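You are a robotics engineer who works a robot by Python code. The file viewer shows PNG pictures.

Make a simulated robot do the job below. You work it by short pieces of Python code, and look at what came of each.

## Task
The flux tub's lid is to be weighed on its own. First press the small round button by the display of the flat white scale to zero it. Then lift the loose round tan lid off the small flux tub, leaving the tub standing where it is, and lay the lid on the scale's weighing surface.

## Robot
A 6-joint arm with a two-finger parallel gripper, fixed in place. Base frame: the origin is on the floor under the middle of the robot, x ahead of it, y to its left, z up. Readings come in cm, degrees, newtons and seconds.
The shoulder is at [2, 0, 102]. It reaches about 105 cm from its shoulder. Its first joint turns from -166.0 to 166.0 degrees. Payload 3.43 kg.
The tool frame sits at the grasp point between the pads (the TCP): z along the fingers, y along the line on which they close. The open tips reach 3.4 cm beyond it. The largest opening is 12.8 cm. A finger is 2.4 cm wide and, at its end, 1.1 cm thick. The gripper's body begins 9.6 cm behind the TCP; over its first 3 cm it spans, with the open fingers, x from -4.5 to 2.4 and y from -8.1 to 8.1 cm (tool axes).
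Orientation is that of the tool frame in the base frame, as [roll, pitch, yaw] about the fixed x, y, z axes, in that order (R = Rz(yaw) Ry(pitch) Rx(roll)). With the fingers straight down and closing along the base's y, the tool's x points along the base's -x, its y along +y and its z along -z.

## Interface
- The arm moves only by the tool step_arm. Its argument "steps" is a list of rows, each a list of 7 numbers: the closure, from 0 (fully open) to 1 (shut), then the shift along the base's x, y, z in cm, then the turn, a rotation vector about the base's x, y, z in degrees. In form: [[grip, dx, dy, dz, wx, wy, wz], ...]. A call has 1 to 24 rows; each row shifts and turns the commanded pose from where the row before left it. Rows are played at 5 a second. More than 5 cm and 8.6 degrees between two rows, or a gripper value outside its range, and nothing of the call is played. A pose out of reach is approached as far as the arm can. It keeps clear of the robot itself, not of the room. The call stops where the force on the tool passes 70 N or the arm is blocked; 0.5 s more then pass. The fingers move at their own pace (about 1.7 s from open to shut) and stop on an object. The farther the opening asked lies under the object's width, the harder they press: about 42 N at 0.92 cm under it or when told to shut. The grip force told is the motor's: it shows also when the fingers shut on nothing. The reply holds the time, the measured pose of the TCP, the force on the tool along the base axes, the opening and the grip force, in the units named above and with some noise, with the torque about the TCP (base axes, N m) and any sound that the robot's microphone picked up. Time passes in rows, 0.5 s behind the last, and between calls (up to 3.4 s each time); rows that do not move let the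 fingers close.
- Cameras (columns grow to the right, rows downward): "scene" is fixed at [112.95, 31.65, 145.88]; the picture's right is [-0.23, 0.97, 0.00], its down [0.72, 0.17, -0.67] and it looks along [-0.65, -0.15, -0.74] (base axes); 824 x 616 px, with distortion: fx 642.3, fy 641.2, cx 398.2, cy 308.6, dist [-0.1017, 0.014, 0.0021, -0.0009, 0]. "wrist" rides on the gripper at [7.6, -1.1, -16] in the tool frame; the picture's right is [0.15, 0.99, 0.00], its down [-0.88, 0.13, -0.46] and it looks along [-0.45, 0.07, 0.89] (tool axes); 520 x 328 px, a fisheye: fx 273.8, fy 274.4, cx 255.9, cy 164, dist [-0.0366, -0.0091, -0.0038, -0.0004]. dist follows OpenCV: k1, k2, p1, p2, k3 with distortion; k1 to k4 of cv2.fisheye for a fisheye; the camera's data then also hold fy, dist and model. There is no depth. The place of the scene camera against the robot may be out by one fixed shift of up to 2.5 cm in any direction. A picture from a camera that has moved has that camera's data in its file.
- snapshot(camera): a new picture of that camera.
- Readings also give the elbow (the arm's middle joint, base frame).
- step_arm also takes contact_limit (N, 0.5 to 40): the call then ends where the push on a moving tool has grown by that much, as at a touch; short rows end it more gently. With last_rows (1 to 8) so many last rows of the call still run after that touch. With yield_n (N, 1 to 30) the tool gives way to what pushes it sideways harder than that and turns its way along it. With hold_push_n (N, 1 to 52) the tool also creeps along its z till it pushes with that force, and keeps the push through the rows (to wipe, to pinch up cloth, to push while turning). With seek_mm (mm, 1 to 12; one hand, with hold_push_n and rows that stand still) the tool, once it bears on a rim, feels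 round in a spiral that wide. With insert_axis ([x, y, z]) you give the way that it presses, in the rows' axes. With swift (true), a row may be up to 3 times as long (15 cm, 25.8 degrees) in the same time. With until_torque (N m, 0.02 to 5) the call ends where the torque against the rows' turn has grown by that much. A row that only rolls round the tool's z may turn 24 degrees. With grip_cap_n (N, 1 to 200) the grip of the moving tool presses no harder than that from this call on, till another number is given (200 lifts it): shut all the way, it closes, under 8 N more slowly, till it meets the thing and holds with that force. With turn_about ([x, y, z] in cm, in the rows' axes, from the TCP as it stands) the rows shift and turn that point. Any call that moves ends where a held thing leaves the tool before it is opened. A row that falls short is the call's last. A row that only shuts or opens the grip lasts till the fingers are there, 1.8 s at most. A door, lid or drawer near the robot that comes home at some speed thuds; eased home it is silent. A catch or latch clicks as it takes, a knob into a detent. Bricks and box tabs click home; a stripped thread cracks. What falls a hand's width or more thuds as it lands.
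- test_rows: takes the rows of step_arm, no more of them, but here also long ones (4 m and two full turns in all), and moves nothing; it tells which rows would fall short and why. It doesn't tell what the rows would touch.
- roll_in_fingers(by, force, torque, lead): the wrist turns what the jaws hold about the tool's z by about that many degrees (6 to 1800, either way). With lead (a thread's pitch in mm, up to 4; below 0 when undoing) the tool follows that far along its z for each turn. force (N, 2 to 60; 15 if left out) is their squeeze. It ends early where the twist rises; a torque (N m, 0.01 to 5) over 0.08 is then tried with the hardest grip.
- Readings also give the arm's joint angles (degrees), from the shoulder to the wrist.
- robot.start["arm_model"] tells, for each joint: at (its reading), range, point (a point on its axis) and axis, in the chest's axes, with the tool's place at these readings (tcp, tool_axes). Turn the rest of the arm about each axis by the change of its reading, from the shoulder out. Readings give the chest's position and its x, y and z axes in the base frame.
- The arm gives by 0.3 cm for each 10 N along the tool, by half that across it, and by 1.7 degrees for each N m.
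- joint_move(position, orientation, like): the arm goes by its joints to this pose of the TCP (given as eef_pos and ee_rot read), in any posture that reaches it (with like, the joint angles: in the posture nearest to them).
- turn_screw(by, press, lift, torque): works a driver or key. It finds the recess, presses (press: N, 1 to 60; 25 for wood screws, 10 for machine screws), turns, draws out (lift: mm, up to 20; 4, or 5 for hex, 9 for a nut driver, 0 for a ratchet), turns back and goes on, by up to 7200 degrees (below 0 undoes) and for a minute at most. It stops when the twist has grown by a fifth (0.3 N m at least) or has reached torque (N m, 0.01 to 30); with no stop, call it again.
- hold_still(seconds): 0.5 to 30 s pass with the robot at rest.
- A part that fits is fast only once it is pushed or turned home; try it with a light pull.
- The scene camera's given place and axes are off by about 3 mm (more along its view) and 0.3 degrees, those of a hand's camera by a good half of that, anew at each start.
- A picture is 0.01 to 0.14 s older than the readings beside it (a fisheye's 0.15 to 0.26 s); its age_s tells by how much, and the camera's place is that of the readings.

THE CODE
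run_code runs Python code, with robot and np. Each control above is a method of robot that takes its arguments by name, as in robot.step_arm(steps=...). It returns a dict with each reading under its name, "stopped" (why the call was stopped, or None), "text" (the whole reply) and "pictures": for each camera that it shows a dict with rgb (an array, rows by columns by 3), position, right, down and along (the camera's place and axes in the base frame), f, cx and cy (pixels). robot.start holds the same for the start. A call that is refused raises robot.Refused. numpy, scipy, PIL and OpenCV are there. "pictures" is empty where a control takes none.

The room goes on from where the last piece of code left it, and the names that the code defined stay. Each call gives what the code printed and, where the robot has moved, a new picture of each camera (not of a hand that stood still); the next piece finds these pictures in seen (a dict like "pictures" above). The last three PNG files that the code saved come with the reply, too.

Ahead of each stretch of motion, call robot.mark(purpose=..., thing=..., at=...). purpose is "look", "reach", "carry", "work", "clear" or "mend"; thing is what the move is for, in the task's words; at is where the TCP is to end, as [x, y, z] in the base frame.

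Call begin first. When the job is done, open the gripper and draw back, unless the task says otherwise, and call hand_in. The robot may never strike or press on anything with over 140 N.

Request:
begin()

```text
The code runs in /workdir/runs/start0.
time_s: 0.0
eef_pos: [53.76, -10.39, 104.72]
ee_rot: [180.0, -0.1, 179.9]
force: [0.3, 0.1, 0.9]
wrist_torque: [-0.01, 0.0, -0.02]
gripper_width: 12.81
gripper_force: 0.2
joint angles: [11.4, 14.1, 0.0, 95.6, 0.0, 70.3, -11.4]
elbow: [15.52, -2.7, 139.9]
chest position: [0.03, 0.06, 101.89]
chest axes: [[1.0, -0.0002, -0.0003], [0.0002, 1.0, 0.0], [0.0003, 0.0, 1.0]]
at 0 s; pictures: scene, wrist
```

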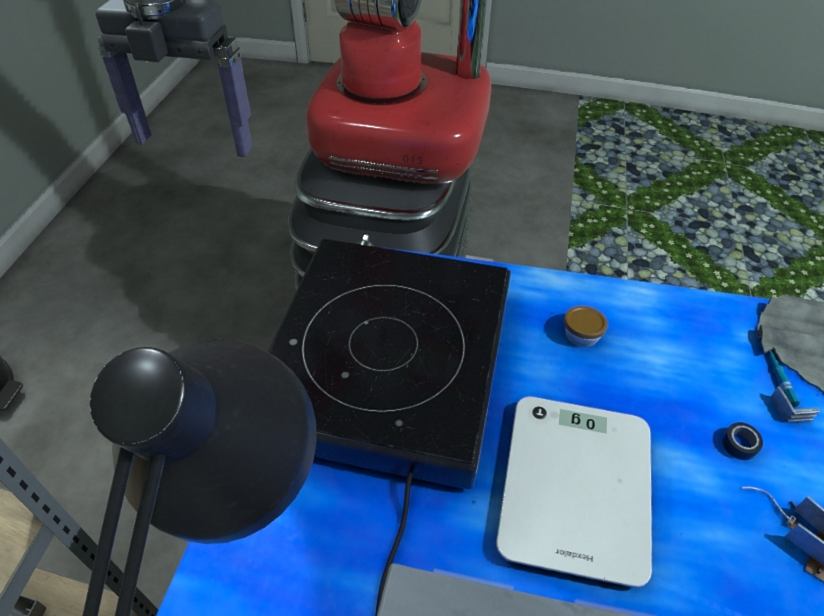

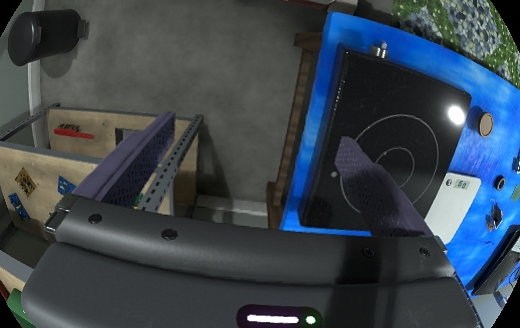

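```python
import cv2
from PIL import Image
S=robot.start
print(S.keys())
for k,v in S.items():
    if k not in('pictures',): print(k,v)
for n,p in S['pictures'].items():
    print(n,{k:v for k,v in p.items() if k!='rgb'})
def crop(p,x0,y0,x1,y1,s,name):
    im=Image.fromarray(p['rgb'][y0:y1,x0:x1]).resize(((x1-x0)*s,(y1-y0)*s),Image.BICUBIC); im.save(name)
sc=S['pictures']['scene']
crop(sc,480,280,680,460,5,'a.png')
crop(sc,545,290,625,360,12,'b.png')
crop(S['pictures']['wrist'],400,80,520,260,6,'c.png')
```

```text
dict_keys(['stopped', 'text', 'time_s', 'eef_pos', 'ee_rot', 'force', 'wrist_torque', 'gripper_width', 'gripper_force', 'joint angles', 'elbow', 'chest position', 'chest axes', 'pictures', 'arm_model'])
stopped None
text time_s: 0.0
eef_pos: [53.76, -10.39, 104.72]
ee_rot: [180.0, -0.1, 179.9]
force: [0.3, 0.1, 0.9]
wrist_torque: [-0.01, 0.0, -0.02]
gripper_width: 12.81
gripper_force: 0.2
joint angles: [11.4, 14.1, 0.0, 95.6, 0.0, 70.3, -11.4]
elbow: [15.52, -2.7, 139.9]
chest position: [0.03, 0.06, 101.89]
chest axes: [[1.0, -0.0002, -0.0003], [0.0002, 1.0, 0.0], [0.0003, 0.0, 1.0]]
time_s 0.0
eef_pos [53.76, -10.39, 104.72]
ee_rot [180.0, -0.1, 179.9]
force [0.3, 0.1, 0.9]
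wrist_torque [-0.01, 0.0, -0.02]
gripper_width 12.81
gripper_force 0.2
joint angles [11.4, 14.1, 0.0, 95.6, 0.0, 70.3, -11.4]
elbow [15.52, -2.7, 139.9]
chest position [0.03, 0.06, 101.89]
chest axes [[1.0, -0.0002, -0.0003], [0.0002, 1.0, 0.0], [0.0003, 0.0, 1.0]]
arm_model {'at': [11.4, 14.08, 0.0, 95.59, -0.01, 70.33, -11.39], 'range': [[-164.0, 164.0], [-84.0, 118.0], [0.0, 0.0], [2.0, 147.0], [-164.0, 164.0], [-115.0, 115.0], [-172.0, 172.0]], 'point': [[1.97, 0.0, -17.35], [1.97, 0.0, 0.15], [4.81, -0.58, 11.74], [15.26, -2.68, 37.82], [28.45, -5.34, 37.27], [53.66, -10.43, 28.09], [53.66, -10.43, 21.09]], 'axis': [[0.0003, 0.0, -1.0], [0.1977, 0.9803, 0.0001], [0.0, 0.0, 0.0], [0.1977, 0.9803, 0.0001], [0.9232, -0.1861, -0.3363], [0.1976, 0.9803, 0.0], [0.0003, -0.0001, -1.0]], 'slides': [False, False, False, False, False, False, False], 'tcp': [53.67, -10.43, 2.99], 'tool_axes': [[-1.0, 0.0002, -0.0003], [0.0002, 1.0, -0.0001], [0.0003, -0.0001, -1.0]]}
scene {'position': array([112.95,  31.65, 145.88]), 'right': array([-0.2292,  0.9734,  0.    ]), 'down': array([ 0.7224,  0.1701, -0.6702]), 'along': array([-0.6524, -0.1536, -0.7422]), 'f': 642.3, 'cx': 398.2, 'cy': 308.6, 'fy': 641.2, 'dist': array([-0.1017,  0.014 ,  0.0021, -0.0009,  0.    ]), 'model': 'radial', 'age_s': 0.046}
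wrist {'position': array([ 46.31, -11.53, 120.65]), 'right': array([-1.466e-01,  9.892e-01,  2.000e-04]), 'down': array([0.8803, 0.1303, 0.4561]), 'along': array([ 0.4512,  0.067 , -0.89  ]), 'f': 273.8, 'cx': 255.9, 'cy': 164.0, 'fy': 274.4, 'dist': array([-0.0366, -0.0091, -0.0038, -0.0004]), 'model': 'fisheye', 'age_s': 0.218}
at 0 s; pictures: a.png, b.png, c.png
```

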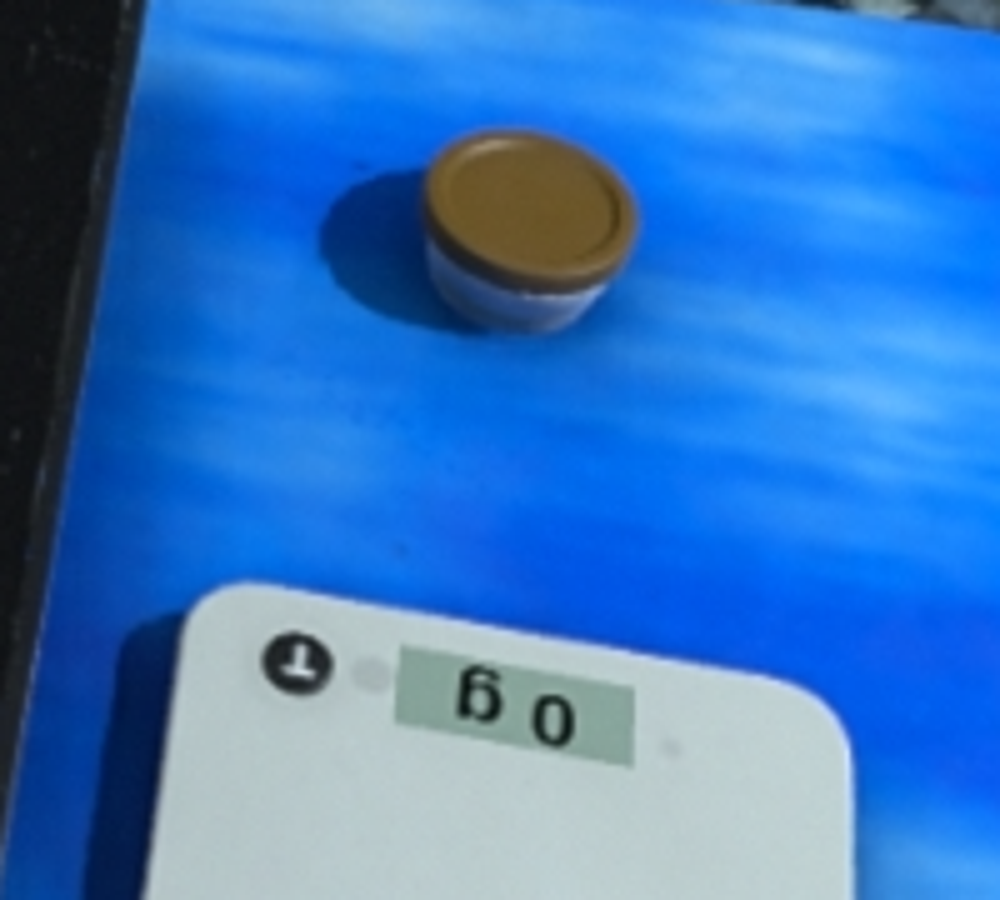

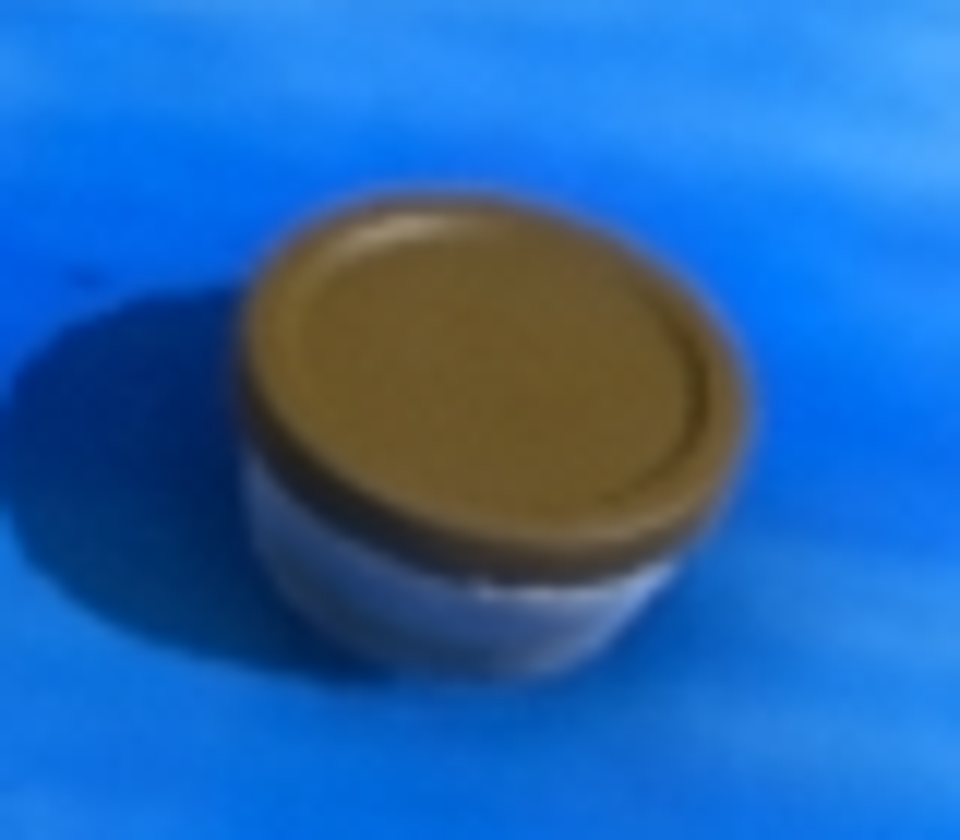

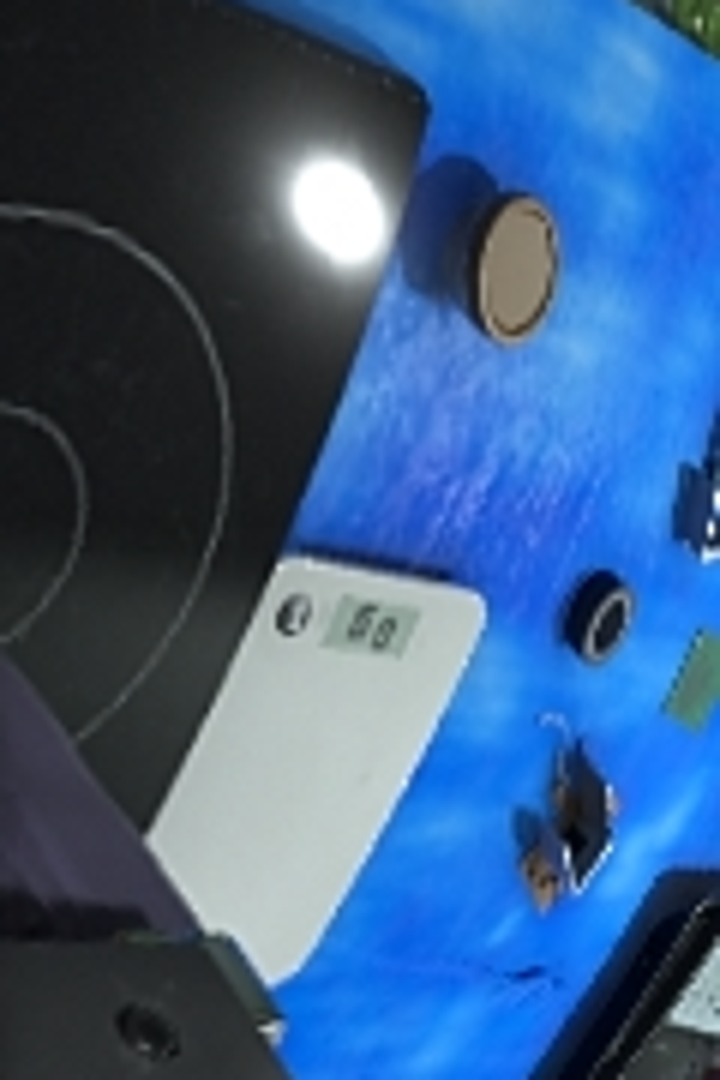

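```python
from scipy.spatial.transform import Rotation as Rot
def KD(p): return np.array([[p['f'],0,p['cx']],[0,p['fy'],p['cy']],[0,0,1.]]),np.array(p['dist'],float)
def RC(p): return np.array([p['right'],p['down'],p['along']],float).T
def ray(p,uv):
    K,D=KD(p); a=np.array(uv,float).reshape(-1,1,2)
    n=(cv2.fisheye.undistortPoints(a,K,D) if p['model']=='fisheye' else cv2.undistortPoints(a,K,D)).reshape(-1,2)
    d=np.c_[n,np.ones(len(n))]@RC(p).T
    d/=np.linalg.norm(d,axis=1)[:,None]
    return d[0] if np.ndim(uv)==1 else d
def proj(p,X):
    K,D=KD(p); Xc=((np.array(X,float).reshape(-1,3)-p['position'])@RC(p)).reshape(-1,1,3)
    z=np.zeros(3)
    u=(cv2.fisheye.projectPoints(Xc,z,z,K,D)[0] if p['model']=='fisheye' else cv2.projectPoints(Xc,z,z,K,D)[0]).reshape(-1,2)
    return u[0] if np.ndim(X)==1 else u
def tri(*obs):
    A=np.zeros((3,3));b=np.zeros(3)
    for p,uv in obs:
        d=ray(p,uv);M=np.eye(3)-np.outer(d,d);A+=M;b+=M@p['position']
    X=np.linalg.solve(A,b)
    return X,[round(float(np.linalg.norm(np.cross(X-p['position'],ray(p,uv)))),2) for p,uv in obs]
def onz(p,uv,z):
    d=ray(p,uv); t=(z-p['position'][2])/d[...,2]
    return p['position']+d*np.asarray(t)[...,None]
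w0=S['pictures']['wrist']
np.set_printoptions(precision=2,suppress=True)
print('button',tri((sc,(480+298/5-.5,280+663/5-.5)),(w0,(400+293/6-.5,80+614/6-.5))))
print('lid',tri((sc,(545+497/12-.5,290+372/12-.5)),(w0,(400+518/6-.5,80+268/6-.5))))
print('disp',tri((sc,(480+515/5-.5,280+706/5-.5)),(w0,(400+370/6-.5,80+627/6-.5))))
print('tape',tri((sc,(744,437)),(w0,(400+608/6-.5,80+622/6-.5))))
print('hob corner',tri((sc,(509,267)),(w0,(400+428/6-.5,80+95/6-.5))))
print('hob corner2',tri((sc,(322,240)),(w0,(341,46))))
print('hob centre',tri((sc,(383,343)),(w0,(394,167))))
print('fingers', proj(sc,[[53.76,-10.39-6.9,101.3],[53.76,-10.39+6.9,101.3]]))
print('fingers w', proj(w0,[[53.76,-10.39-6.4,101.3],[53.76,-10.39+6.4,101.3]]))
Image.fromarray(w0['rgb']).resize((1560,984),Image.BICUBIC).save('a.png')
crop(sc,80,0,280,180,5,'b.png')
Image.fromarray(sc['rgb']).resize((1648,1232),Image.BICUBIC).save('c.png')
```

```text
button (array([66.24, 38.21, 76.76]), [0.95, 0.95])
lid (array([49.91, 43.48, 77.5 ]), [0.86, 0.86])
disp (array([66.32, 43.72, 76.7 ]), [0.98, 0.98])
tape (array([64.17, 64.35, 76.56]), [0.87, 0.87])
hob corner (array([45.22, 31.46, 80.77]), [0.98, 0.98])
hob corner2 (array([44.69,  2.42, 79.75]), [1.27, 1.27])
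hob centre (array([62.94, 17.11, 81.04]), [0.84, 0.84])
fingers [[128.86 141.69]
 [228.54 154.09]]
fingers w [[174.13 125.59]
 [335.77 147.84]]
at 0 s; pictures: a.png, b.png, c.png
```

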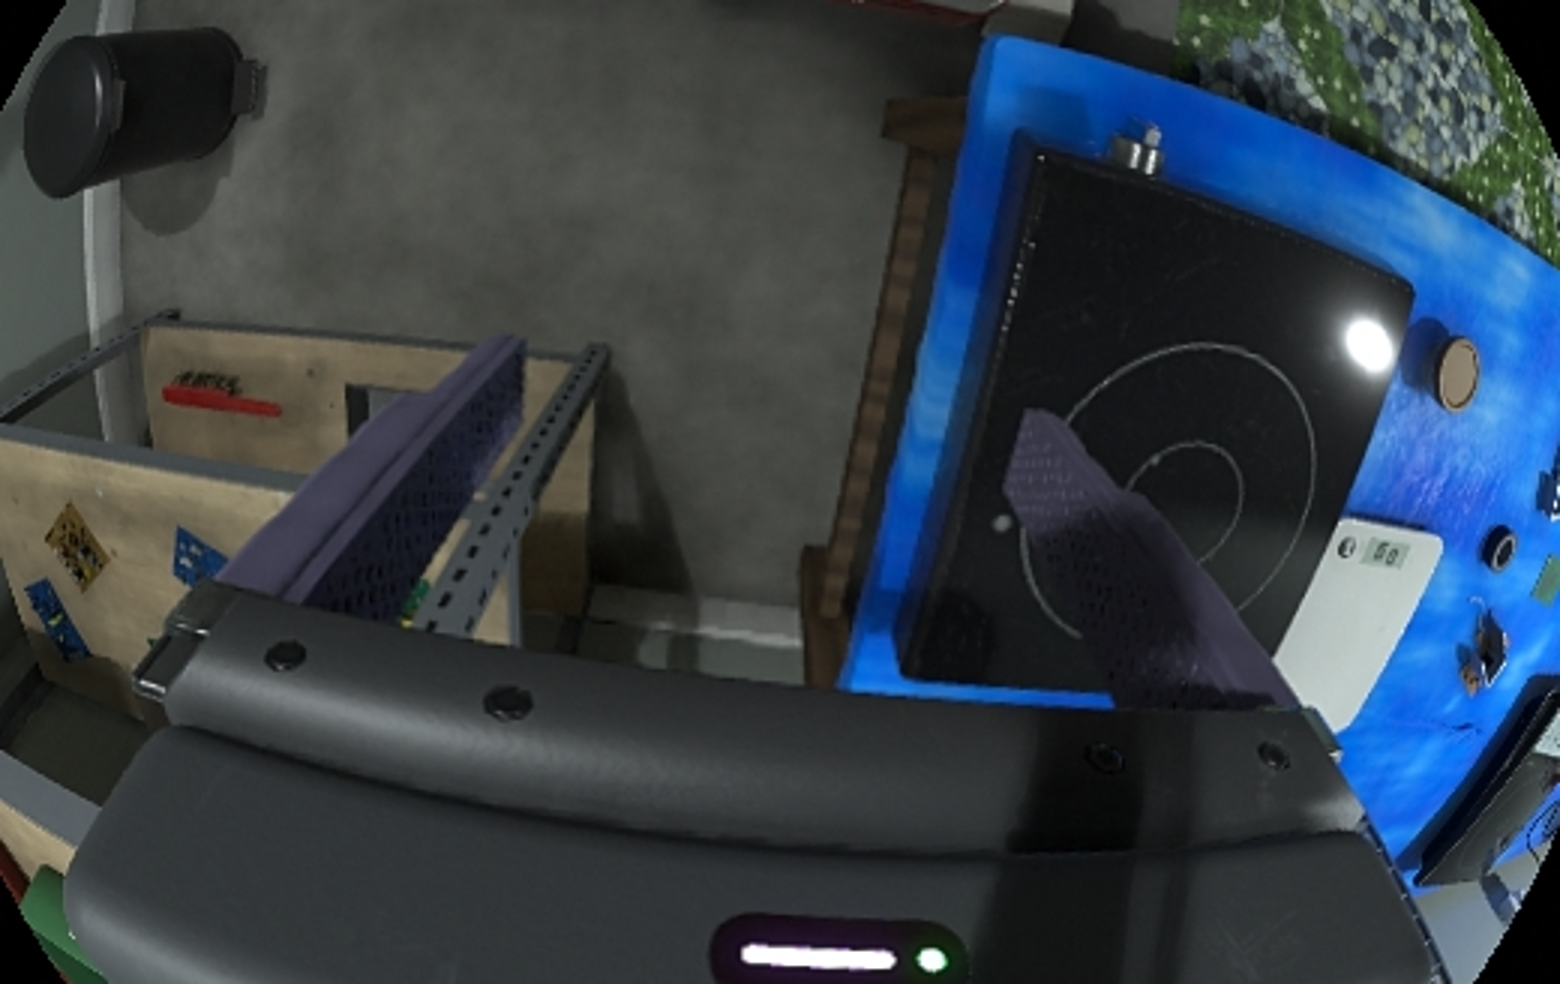

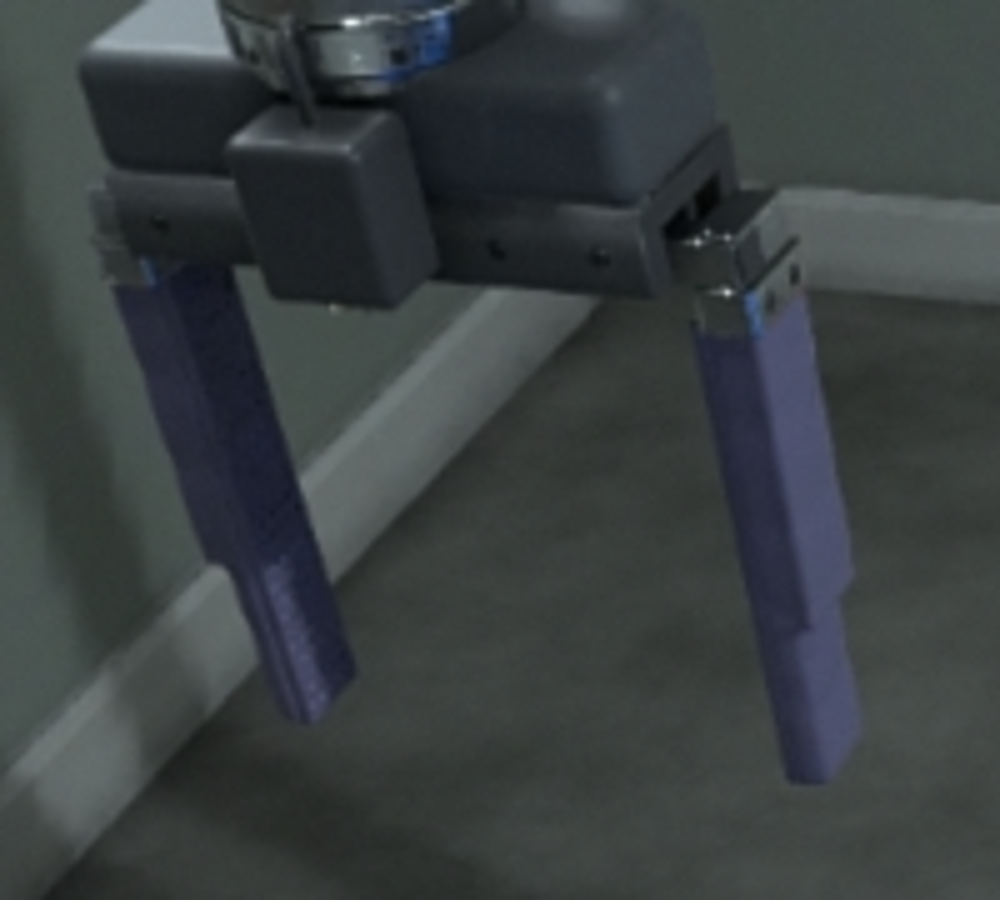

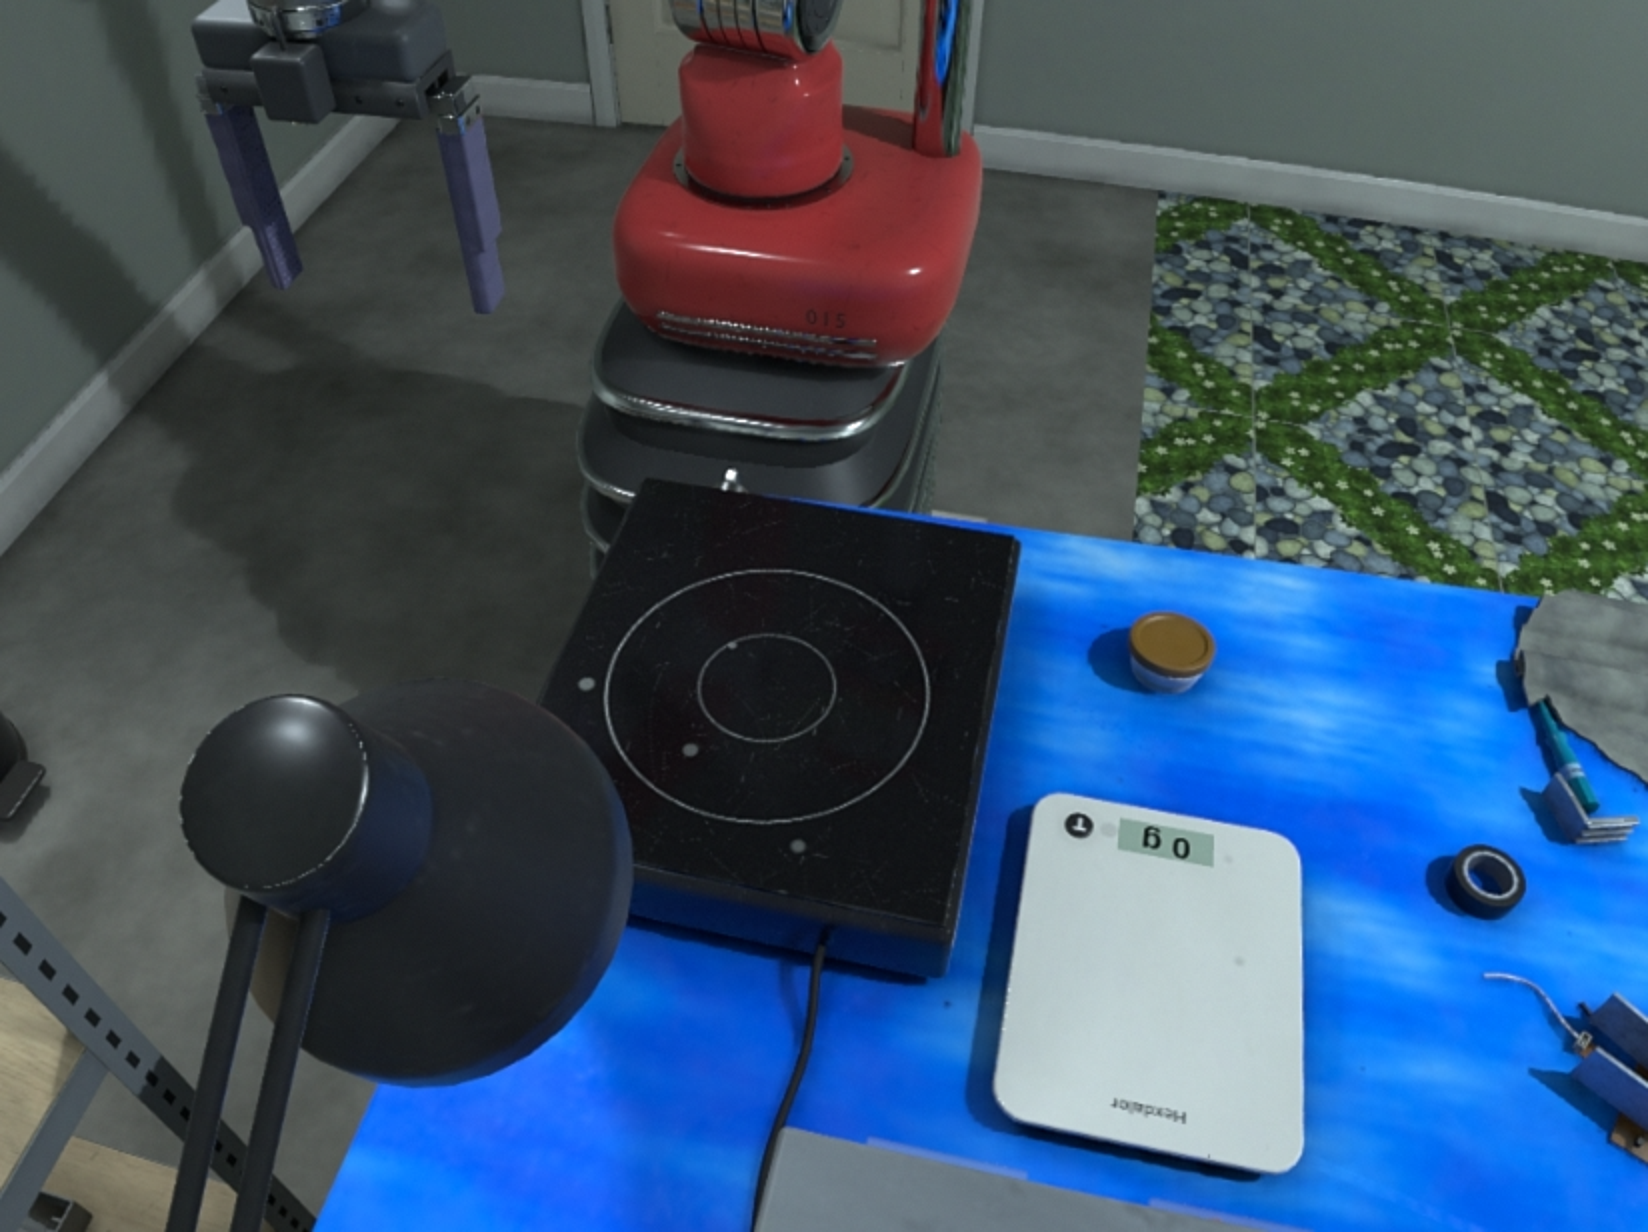

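```python
from scipy.optimize import least_squares
pairs=[((480+298/5-.5,280+663/5-.5),(400+293/6-.5,80+614/6-.5)),
((545+497/12-.5,290+372/12-.5),(400+518/6-.5,80+268/6-.5)),
((480+515/5-.5,280+706/5-.5),(400+370/6-.5,80+627/6-.5)),
((587/2-.5,684/2-.5),(1002/3-.5,523/3-.5)),
((732/2-.5,645/2-.5),(1155/3-.5,461/3-.5)),
((1018/2-.5,538/2-.5),(400+428/6-.5,80+95/6-.5))]
known=[([53.76+1.2,-10.39-6.95,101.32],(80+303/5-.5,722/5-.5)),([53.76+1.2,-10.39+6.95,101.32],(80+808/5-.5,783/5-.5)),
([53.76-1.2,-10.39-6.4,101.32],(80+357/5-.5,672/5-.5)),([53.76-1.2,-10.39+7.5,101.32],(80+862/5-.5,735/5-.5))]
def shifted(p,s):
    q=dict(p);q['position']=p['position']+np.array(s);return q
def res(s):
    q=shifted(sc,s);r=[]
    for a,b in pairs:
        X,_=tri((q,a),(w0,b)); r+=list(proj(q,X)-a)+list(proj(w0,X)-b)
    for X,a in known: r+=list(proj(q,X)-a)
    return np.array(r+list(s*0.5))
o=least_squares(res,np.zeros(3));print(o.x,o.fun)
sh=o.x;q=shifted(sc,sh)
for a,b in pairs: print(tri((q,a),(w0,b)))
for z in (75,76,77):
    print(z,onz(q,[(518,397),(651,416),(651,588),(496,556),(539,412)],z))
for d in (40,50,60,70): print('lamp',q['position']+ray(q,(215,440))*d, d*200/642*0.9)
```

```text
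[ 0.5 -2.  -0.4] [-0.31  0.23  0.16 -0.06 -0.27  0.28  0.17 -0.05 -0.62  0.5   0.32 -0.09
 -0.1   0.03  0.06 -0.04 -0.14  0.08  0.09 -0.05 -0.25  0.26  0.19 -0.06
 -1.4  -0.33  0.11  0.33  0.99 -0.29  1.2  -0.55  0.25 -1.   -0.2 ]
(array([66.42, 36.79, 77.08]), [0.05, 0.05])
(array([50.27, 41.86, 77.94]), [0.05, 0.05])
(array([66.48, 42.24, 77.  ]), [0.1, 0.1])
(array([65.99,  4.61, 81.66]), [0.02, 0.02])
(array([60.75, 12.82, 81.76]), [0.02, 0.02])
(array([45.75, 29.95, 81.14]), [0.05, 0.05])
75 [[63.2  34.09 75.  ]
 [62.31 51.55 75.  ]
 [85.07 51.27 75.  ]
 [85.05 34.13 75.  ]
 [64.93 37.03 75.  ]]
76 [[63.91 34.02 76.  ]
 [63.04 51.24 76.  ]
 [85.47 50.96 76.  ]
 [85.46 34.07 76.  ]
 [65.62 36.92 76.  ]]
77 [[64.63 33.96 77.  ]
 [63.76 50.93 77.  ]
 [85.88 50.65 77.  ]
 [85.86 34.01 77.  ]
 [66.31 36.82 77.  ]]
lamp [ 96.99  14.61 112.27] 11.214953271028037
lamp [ 92.87  10.85 103.97] 14.018691588785048
lamp [88.76  7.09 95.67] 16.822429906542055
lamp [84.64  3.33 87.37] 19.626168224299064
at 0 s; pictures: none, as the robot has not moved
```

```python
cur=dict(S)
def path_rows(d,g0,g1=None,w=(0,0,0),vmax=4.0,n=None,bow=(0,0,0)):
    d=np.array(d,float);w=np.array(w,float);g1=g0 if g1 is None else g1
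    L=np.linalg.norm(d)+np.linalg.norm(bow)
    if n is None: n=int(min(24,max(3,np.ceil(1.5*L/vmax),np.ceil(1.5*np.linalg.norm(w)/7))))
    t=np.linspace(0,1,n+1);s=3*t**2-2*t**3
    P=s[:,None]*d+(4*s*(1-s))[:,None]*np.array(bow,float)
    return [[float(g0+(g1-g0)*min(1,t[i+1]*1.4)),*map(float,P[i+1]-P[i]),*map(float,w*(s[i+1]-s[i]))] for i in range(n)]
def go(rows,**k):
    global cur
    cur=robot.step_arm(steps=rows,**k);print(cur['text']);return cur
tgt=np.array([66.4,36.8,88.0])
rows=path_rows(tgt-np.array(S['eef_pos']),0,1,bow=(-1,0,2))
print(robot.test_rows(steps=rows)['text'])
robot.mark(purpose='reach',thing="scale's zero button",at=list(tgt))
r1=go(rows)
```

```text
every row is in reach
time_s: 5.3
eef_pos: [66.3, 36.61, 88.19]
ee_rot: [180.0, -0.2, 179.9]
force: [-0.1, -0.3, 0.4]
wrist_torque: [0.03, -0.01, 0.03]
gripper_width: 0.02
gripper_force: 32.5
joint angles: [-29.7, 54.1, 0.0, 54.1, 0.0, 71.9, 29.7]
elbow: [32.23, 16.76, 122.06]
joints allow a turn about the tool's z of: [140.0, -200.0]
chest position: [0.05, 0.06, 101.89]
chest axes: [[1.0, -0.0002, -0.0005], [0.0002, 1.0, -0.0001], [0.0005, 0.0001, 1.0]]
at 5 s; pictures: scene, wrist
```

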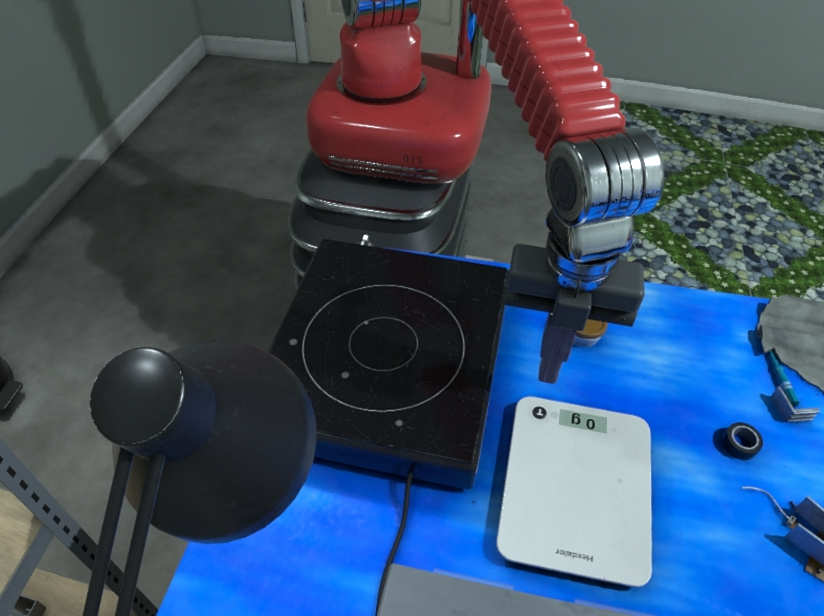

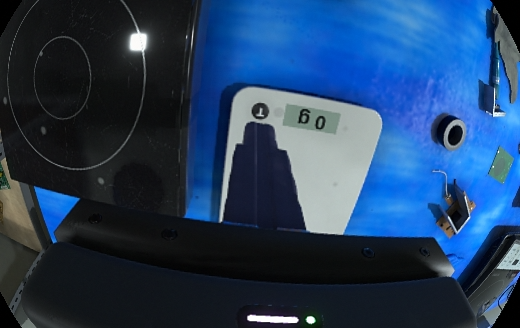

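```python
def snap(c):
    r=robot.snapshot(camera=c); return r['pictures'][c],r
w1,rr=snap('wrist');s1,_=snap('scene')
print(rr['text']);print({k:v for k,v in w1.items() if k!='rgb'})
crop(w1,220,75,350,165,8,'a.png')
crop(s1,505,345,625,445,9,'b.png')
Image.fromarray(w1['rgb']).resize((1560,984),Image.BICUBIC).save('c.png')
```

```text
taken
{'position': array([ 58.89,  35.59, 104.18]), 'right': array([-0.15,  0.99,  0.  ]), 'down': array([0.88, 0.13, 0.45]), 'along': array([ 0.45,  0.07, -0.89]), 'f': 273.8, 'cx': 255.9, 'cy': 164.0, 'fy': 274.4, 'dist': array([-0.04, -0.01, -0.  , -0.  ]), 'model': 'fisheye', 'age_s': 0.247}
at 5 s; pictures: a.png, b.png, c.png
```

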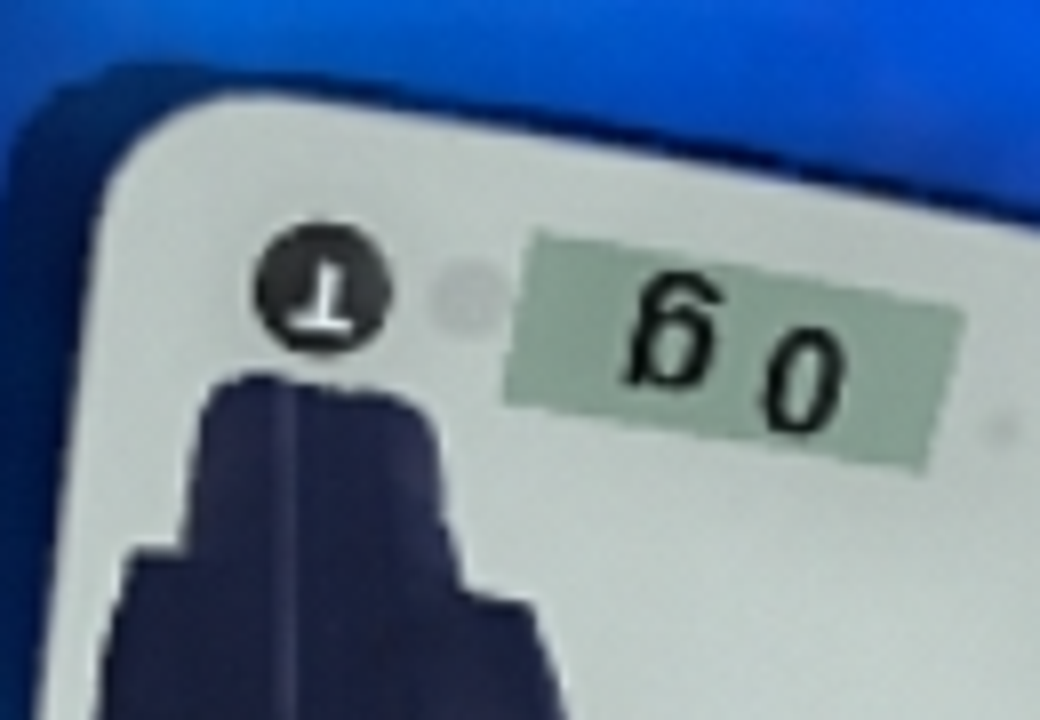

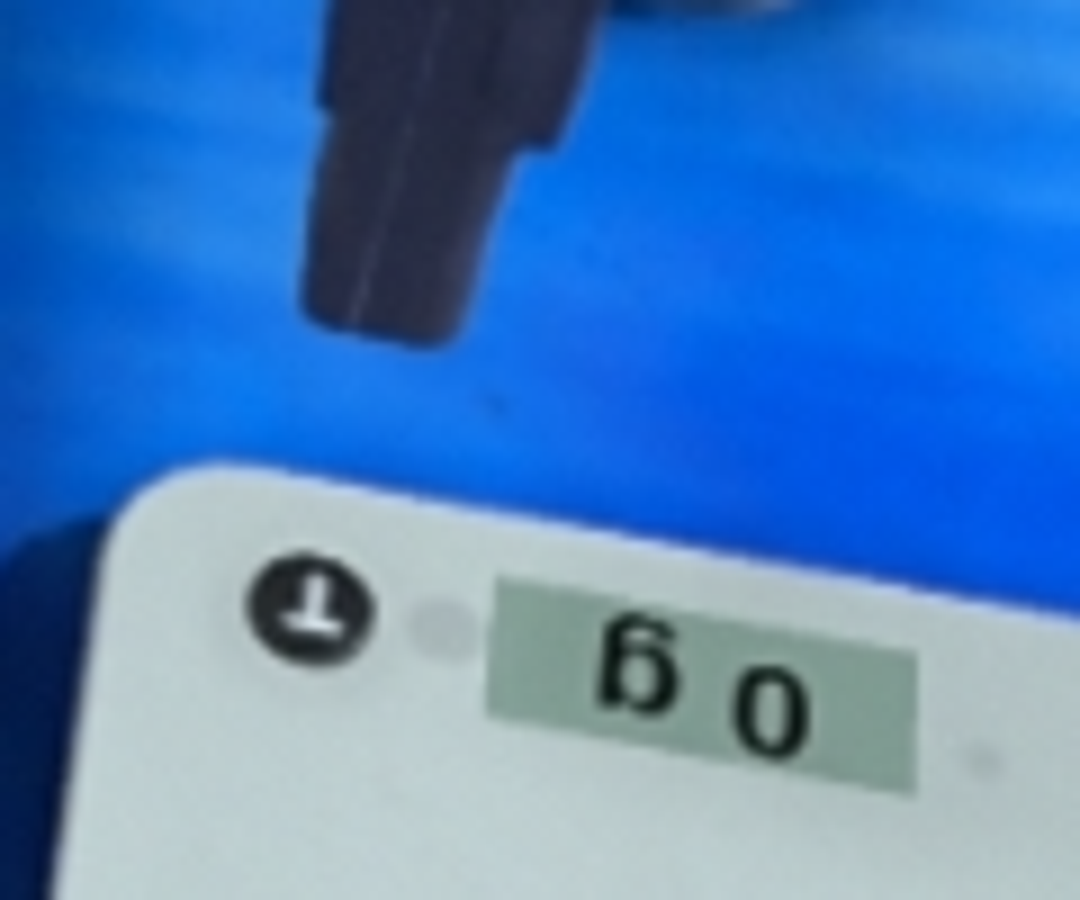

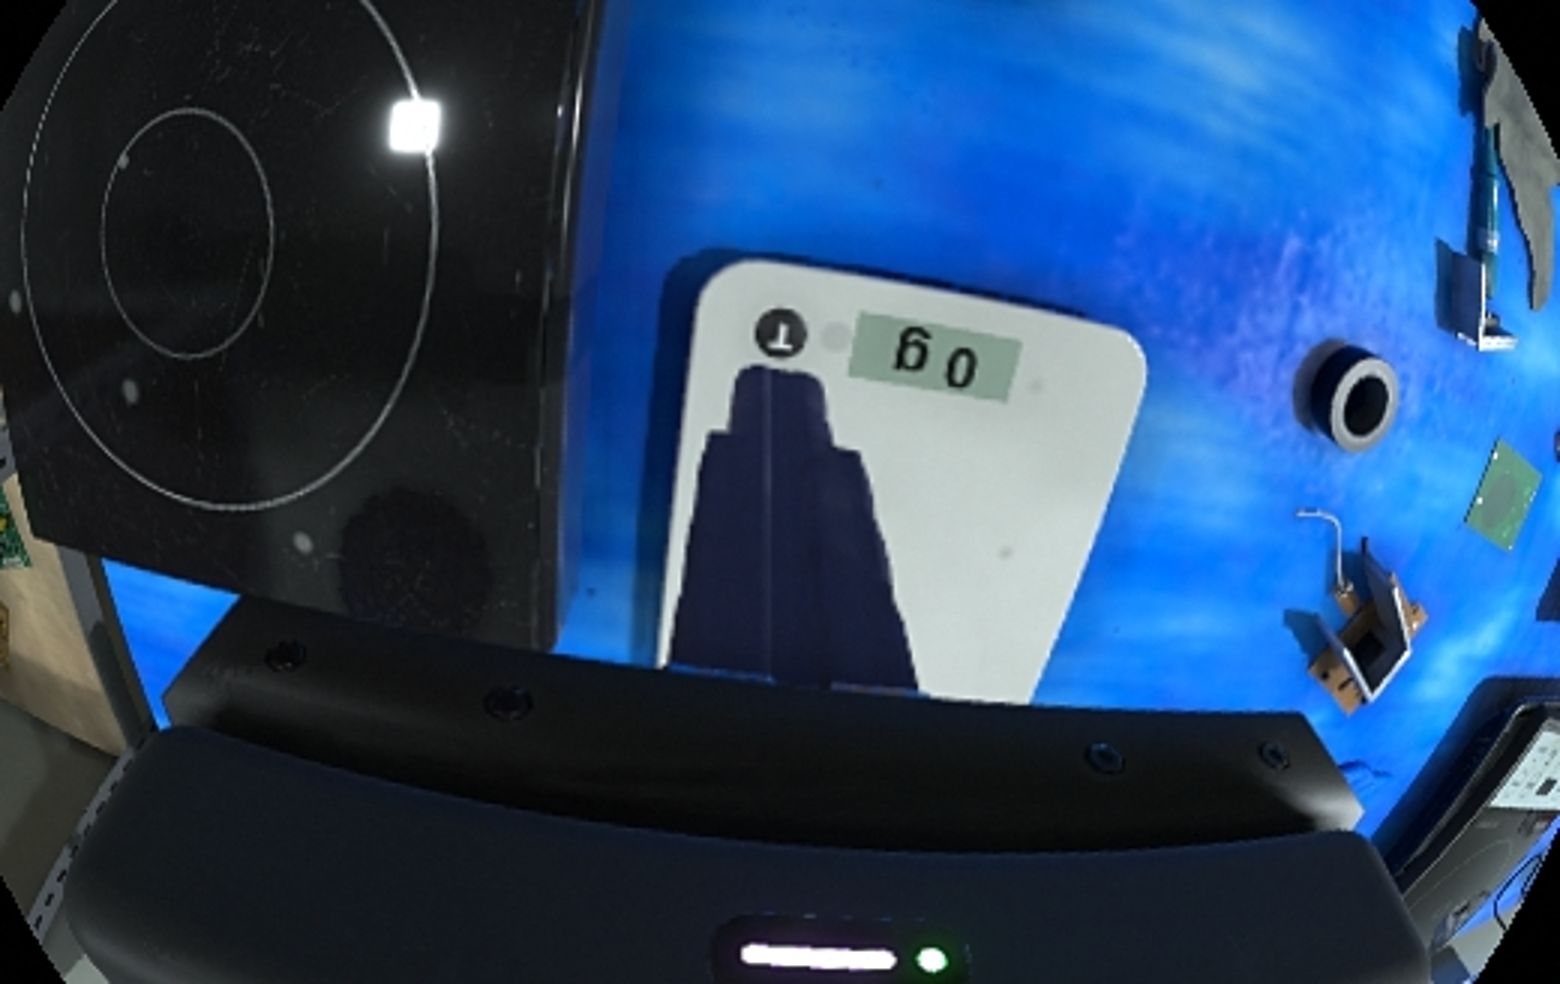

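```python
def U(x0,y0,s): return lambda u,v:(x0+u/s-.5,y0+v/s-.5)
A1=U(220,75,8);B1=U(505,345,9);C3=U(0,0,3);C2=U(0,0,2);W0=U(400,80,6)
views={'s':sc,'w0':w0,'w1':w1}
pts={
'button':{'s':B1(310,608),'w0':W0(293,614),'w1':A1(323,287)},
'Tjoint':{'s':B1(310,623),'w1':A1(321,324)},
'spot1':{'s':B1(444,629),'w1':A1(467,298)},
'spot2':{'s':B1(984,761),'w1':A1(1000,427)},
'spot3':{'s':C2(1239,961),'w1':C3(1005,552)},
'd1':{'s':B1(496,574),'w1':A1(533,229),'w0':W0(338,593)},
'd2':{'s':B1(918,652),'w1':A1(966,310),'w0':W0(418,608)},
'd3':{'s':B1(915,797),'w1':A1(924,474),'w0':W0(402,661)},
'd4':{'s':B1(486,715),'w1':A1(501,402),'w0':W0(321,647)},
'zero':{'s':B1(771,713),'w1':A1(803,381),'w0':W0(386,633)},
'tspot':{'s':B1(496,405),'w1':C3(878,183)},
'tspot2':{'s':C2(947,1003),'w1':C3(591,592)},
'h1':{'s':C2(587,684),'w0':C3(1002,523),'w1':C3(15,300)},
'h2':{'s':C2(732,645),'w0':C3(1155,461),'w1':C3(123,161)},
'h3':{'s':C2(691,750),'w1':C3(131,391)},
'h4':{'s':C2(798,846),'w1':C3(303,542)},
'lid':{'s':pairs[1][0],'w0':pairs[1][1]},
}
def toolpose(w):
    Rc0=RC(w0);R0=Rot.from_euler('xyz',S['ee_rot'],degrees=True).as_matrix()
    Rm=R0.T@Rc0;pm=R0.T@(w0['position']-np.array(S['eef_pos']))
    R=RC(w)@Rm.T;return w['position']-R@pm,R
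T1,R1=toolpose(w1);print(T1)
kn=[('s',X,a) for X,a in known]
kn+=[('s',T1+R1@[-1.2,0,3.4],B1(354,333)),('w1',T1+R1@[1.2,0,3.4],A1(322,385))]
def corr(p,c):
    q=dict(p)
    if p['model']=='fisheye': dp=RC(p)@c[6:9];dr=c[9:12]
    else: dp=c[0:3];dr=c[3:6]
    R=RC(p)@Rot.from_rotvec(dr,degrees=True).as_matrix()
    q['position']=p['position']+dp;q['right'],q['down'],q['along']=R.T;return q
def ba():
    names=list(pts)
    X0=[tri(*[(views[v] if v[0]=='w' else shifted(views[v],sh),uv) for v,uv in pts[n].items()])[0] for n in names]
    def f(x):
        c=x[:12];V={k:corr(p,c) for k,p in views.items()};r=[]
        for i,n in enumerate(names):
            for v,uv in pts[n].items(): r+=list((proj(V[v],x[12+3*i:15+3*i])-uv)/0.4)
        for v,X,a in kn: r+=list((proj(V[v],X)-a)/1.0)
        r+=list(c[:3]/1.5)+list(c[3:6]/0.25)+list(c[6:9]/0.15)+list(c[9:12]/0.15)
        return np.array(r)
    o=least_squares(f,np.r_[sh,np.zeros(9),np.ravel(X0)])
    sd=np.sqrt(np.diag(np.linalg.inv(o.jac.T@o.jac)))
    print(o.x[:12],'rms',np.sqrt(np.mean(o.fun**2)),o.fun[-12-2*len(kn):-12])
    for i,n in enumerate(names): print(n,o.x[12+3*i:15+3*i],sd[12+3*i:15+3*i])
    return o.x[:12],{n:o.x[12+3*i:15+3*i] for i,n in enumerate(names)}
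cc,P=ba()
```

```text
[66.29 36.72 88.23]
[ 0.83 -1.53 -0.07 -0.02 -0.12  0.06 -0.08 -0.07  0.1   0.03  0.23 -0.1 ] rms 0.4980932644710683 [-1.34  0.23 -0.69  0.64  0.96  0.32  0.33 -0.19  1.76 -0.04 -1.   -0.63]
button [66.39 37.15 76.81] [0.07 0.06 0.14]
Tjoint [66.81 37.17 77.07] [0.07 0.06 0.15]
spot1 [66.27 39.03 76.74] [0.07 0.06 0.15]
spot2 [66.78 46.65 76.71] [0.08 0.07 0.16]
spot3 [73.8  47.42 76.72] [0.08 0.07 0.15]
d1 [65.2  39.69 76.73] [0.07 0.06 0.15]
d2 [65.22 45.68 76.75] [0.07 0.07 0.16]
d3 [67.63 45.69 76.81] [0.07 0.07 0.15]
d4 [67.59 39.72 76.8 ] [0.07 0.06 0.15]
zero [66.63 43.69 76.74] [0.07 0.07 0.15]
tspot [60.85 39.77 74.9 ] [0.08 0.07 0.18]
tspot2 [79.34 30.88 74.98] [0.08 0.07 0.14]
h1 [65.94  4.7  81.47] [0.07 0.07 0.1 ]
h2 [60.67 12.98 81.53] [0.07 0.07 0.1 ]
h3 [69.5  12.75 81.47] [0.07 0.08 0.11]
h4 [74.71 20.77 81.45] [0.07 0.07 0.12]
lid [50.09 42.27 77.66] [0.11 0.09 0.16]
at 5 s; pictures: none, as the robot has not moved
```

```python
robot.mark(purpose='reach',thing="scale's zero button",at=[66.4,37.15,81.3])
r2=go(path_rows([0.08,0.38,81.2-88.0],1,n=5))
robot.mark(purpose='work',thing="scale's zero button",at=[66.4,37.15,80.1])
rows=[[1,0,0,-0.12,0,0,0]]*15+[[1,0,0,0.5,0,0,0],[1,0,0,1.3,0,0,0]]
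r3=go(rows,contact_limit=6,last_rows=2)
print(r3['stopped'])
```

```text
time_s: 6.7
eef_pos: [66.55, 37.11, 81.23]
ee_rot: [-179.9, -0.3, -180.0]
force: [-0.5, 1.0, 0.1]
wrist_torque: [0.0, -0.01, 0.0]
gripper_width: 0.02
gripper_force: 32.8
joint angles: [-29.9, 58.7, 0.0, 55.3, 0.0, 66.1, 29.9]
elbow: [33.26, 18.32, 119.21]
joints allow a turn about the tool's z of: [140.0, -200.0]
chest position: [0.05, 0.06, 101.89]
chest axes: [[1.0, -0.0001, -0.0005], [0.0001, 1.0, -0.0001], [0.0005, 0.0001, 1.0]]
time_s: 10.5
eef_pos: [66.3, 37.04, 81.87]
ee_rot: [180.0, -0.2, -180.0]
force: [1.0, -0.1, 0.4]
wrist_torque: [0.0, -0.02, 0.0]
gripper_width: 0.02
gripper_force: 32.6
joint angles: [-30.0, 58.1, 0.0, 55.7, 0.0, 66.3, 30.0]
elbow: [33.1, 17.93, 119.38]
joints allow a turn about the tool's z of: [140.0, -200.0]
a touch in row 12; it went on from row 16
chest position: [0.05, 0.06, 101.89]
chest axes: [[1.0, -0.0001, -0.0005], [0.0001, 1.0, -0.0001], [0.0005, 0.0001, 1.0]]
heard: click
None
at 10 s; pictures: scene, wrist
```

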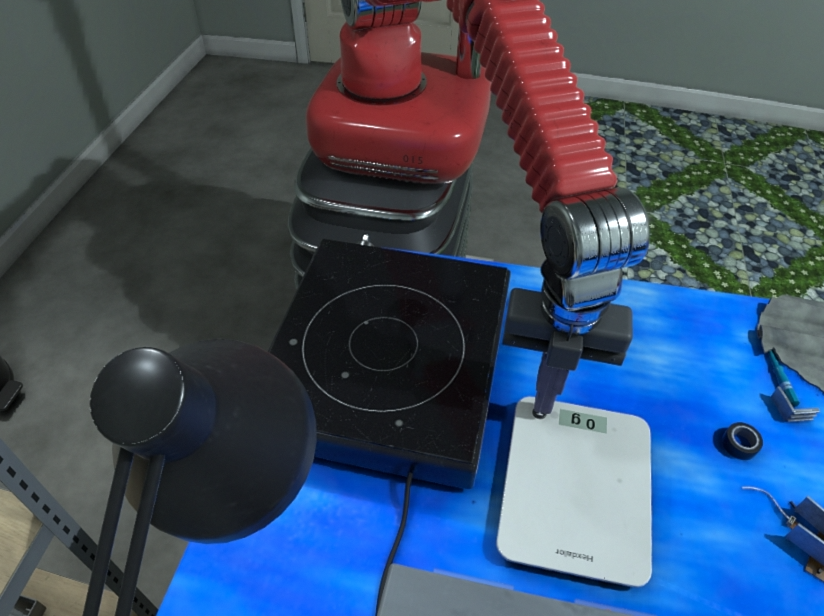

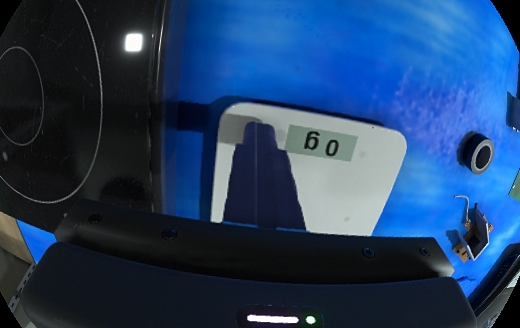

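```python
scq=corr(sc,cc)
def circ(c,r,z,n=120):
    a=np.linspace(0,2*np.pi,n);return np.c_[c[0]+r*np.cos(a),c[1]+r*np.sin(a),np.full(n,z)]
def overlay(p,box,s,curves,name):
    x0,y0,x1,y1=box
    im=np.array(Image.fromarray(p['rgb'][y0:y1,x0:x1]).resize(((x1-x0)*s,(y1-y0)*s),Image.BICUBIC))
    for X,col in curves:
        for u in (proj(p,X)+.5-[x0,y0])*s: cv2.circle(im,(int(u[0]),int(u[1])),1,col,-1)
    Image.fromarray(im).save(name)
L=U(545,290,12)
top=[L(245,335),L(300,235),L(440,195),L(600,228),L(710,320),L(750,410),L(700,505),L(560,548),L(420,515),L(300,435)]
for z in (77.6,77.8,78):
    Q=onz(scq,top,z);o=least_squares(lambda x:np.linalg.norm(Q[:,:2]-x[:2],axis=1)-x[2],[50,42,3]);print(z,o.x,o.fun)
c=[50.15,42.27]
cv=[(circ(c,3.05,77.7),(255,0,0)),(circ(c,3.08,77.0),(0,255,0)),(circ(c,2.6,74.95),(255,255,0))]
overlay(scq,(545,290,625,360),12,cv,'a.png')
overlay(corr(w0,cc),(465,100,505,145),20,cv,'b.png')
```

```text
77.6 [49.93 42.3   2.84] [ 0.17  0.06 -0.09 -0.07 -0.04  0.12  0.08 -0.03 -0.15 -0.04]
77.8 [50.12 42.27  2.83] [ 0.17  0.06 -0.09 -0.07 -0.04  0.12  0.08 -0.03 -0.15 -0.04]
78 [50.31 42.23  2.82] [ 0.17  0.06 -0.09 -0.07 -0.04  0.12  0.08 -0.03 -0.15 -0.04]
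at 10 s; pictures: a.png, b.png
```

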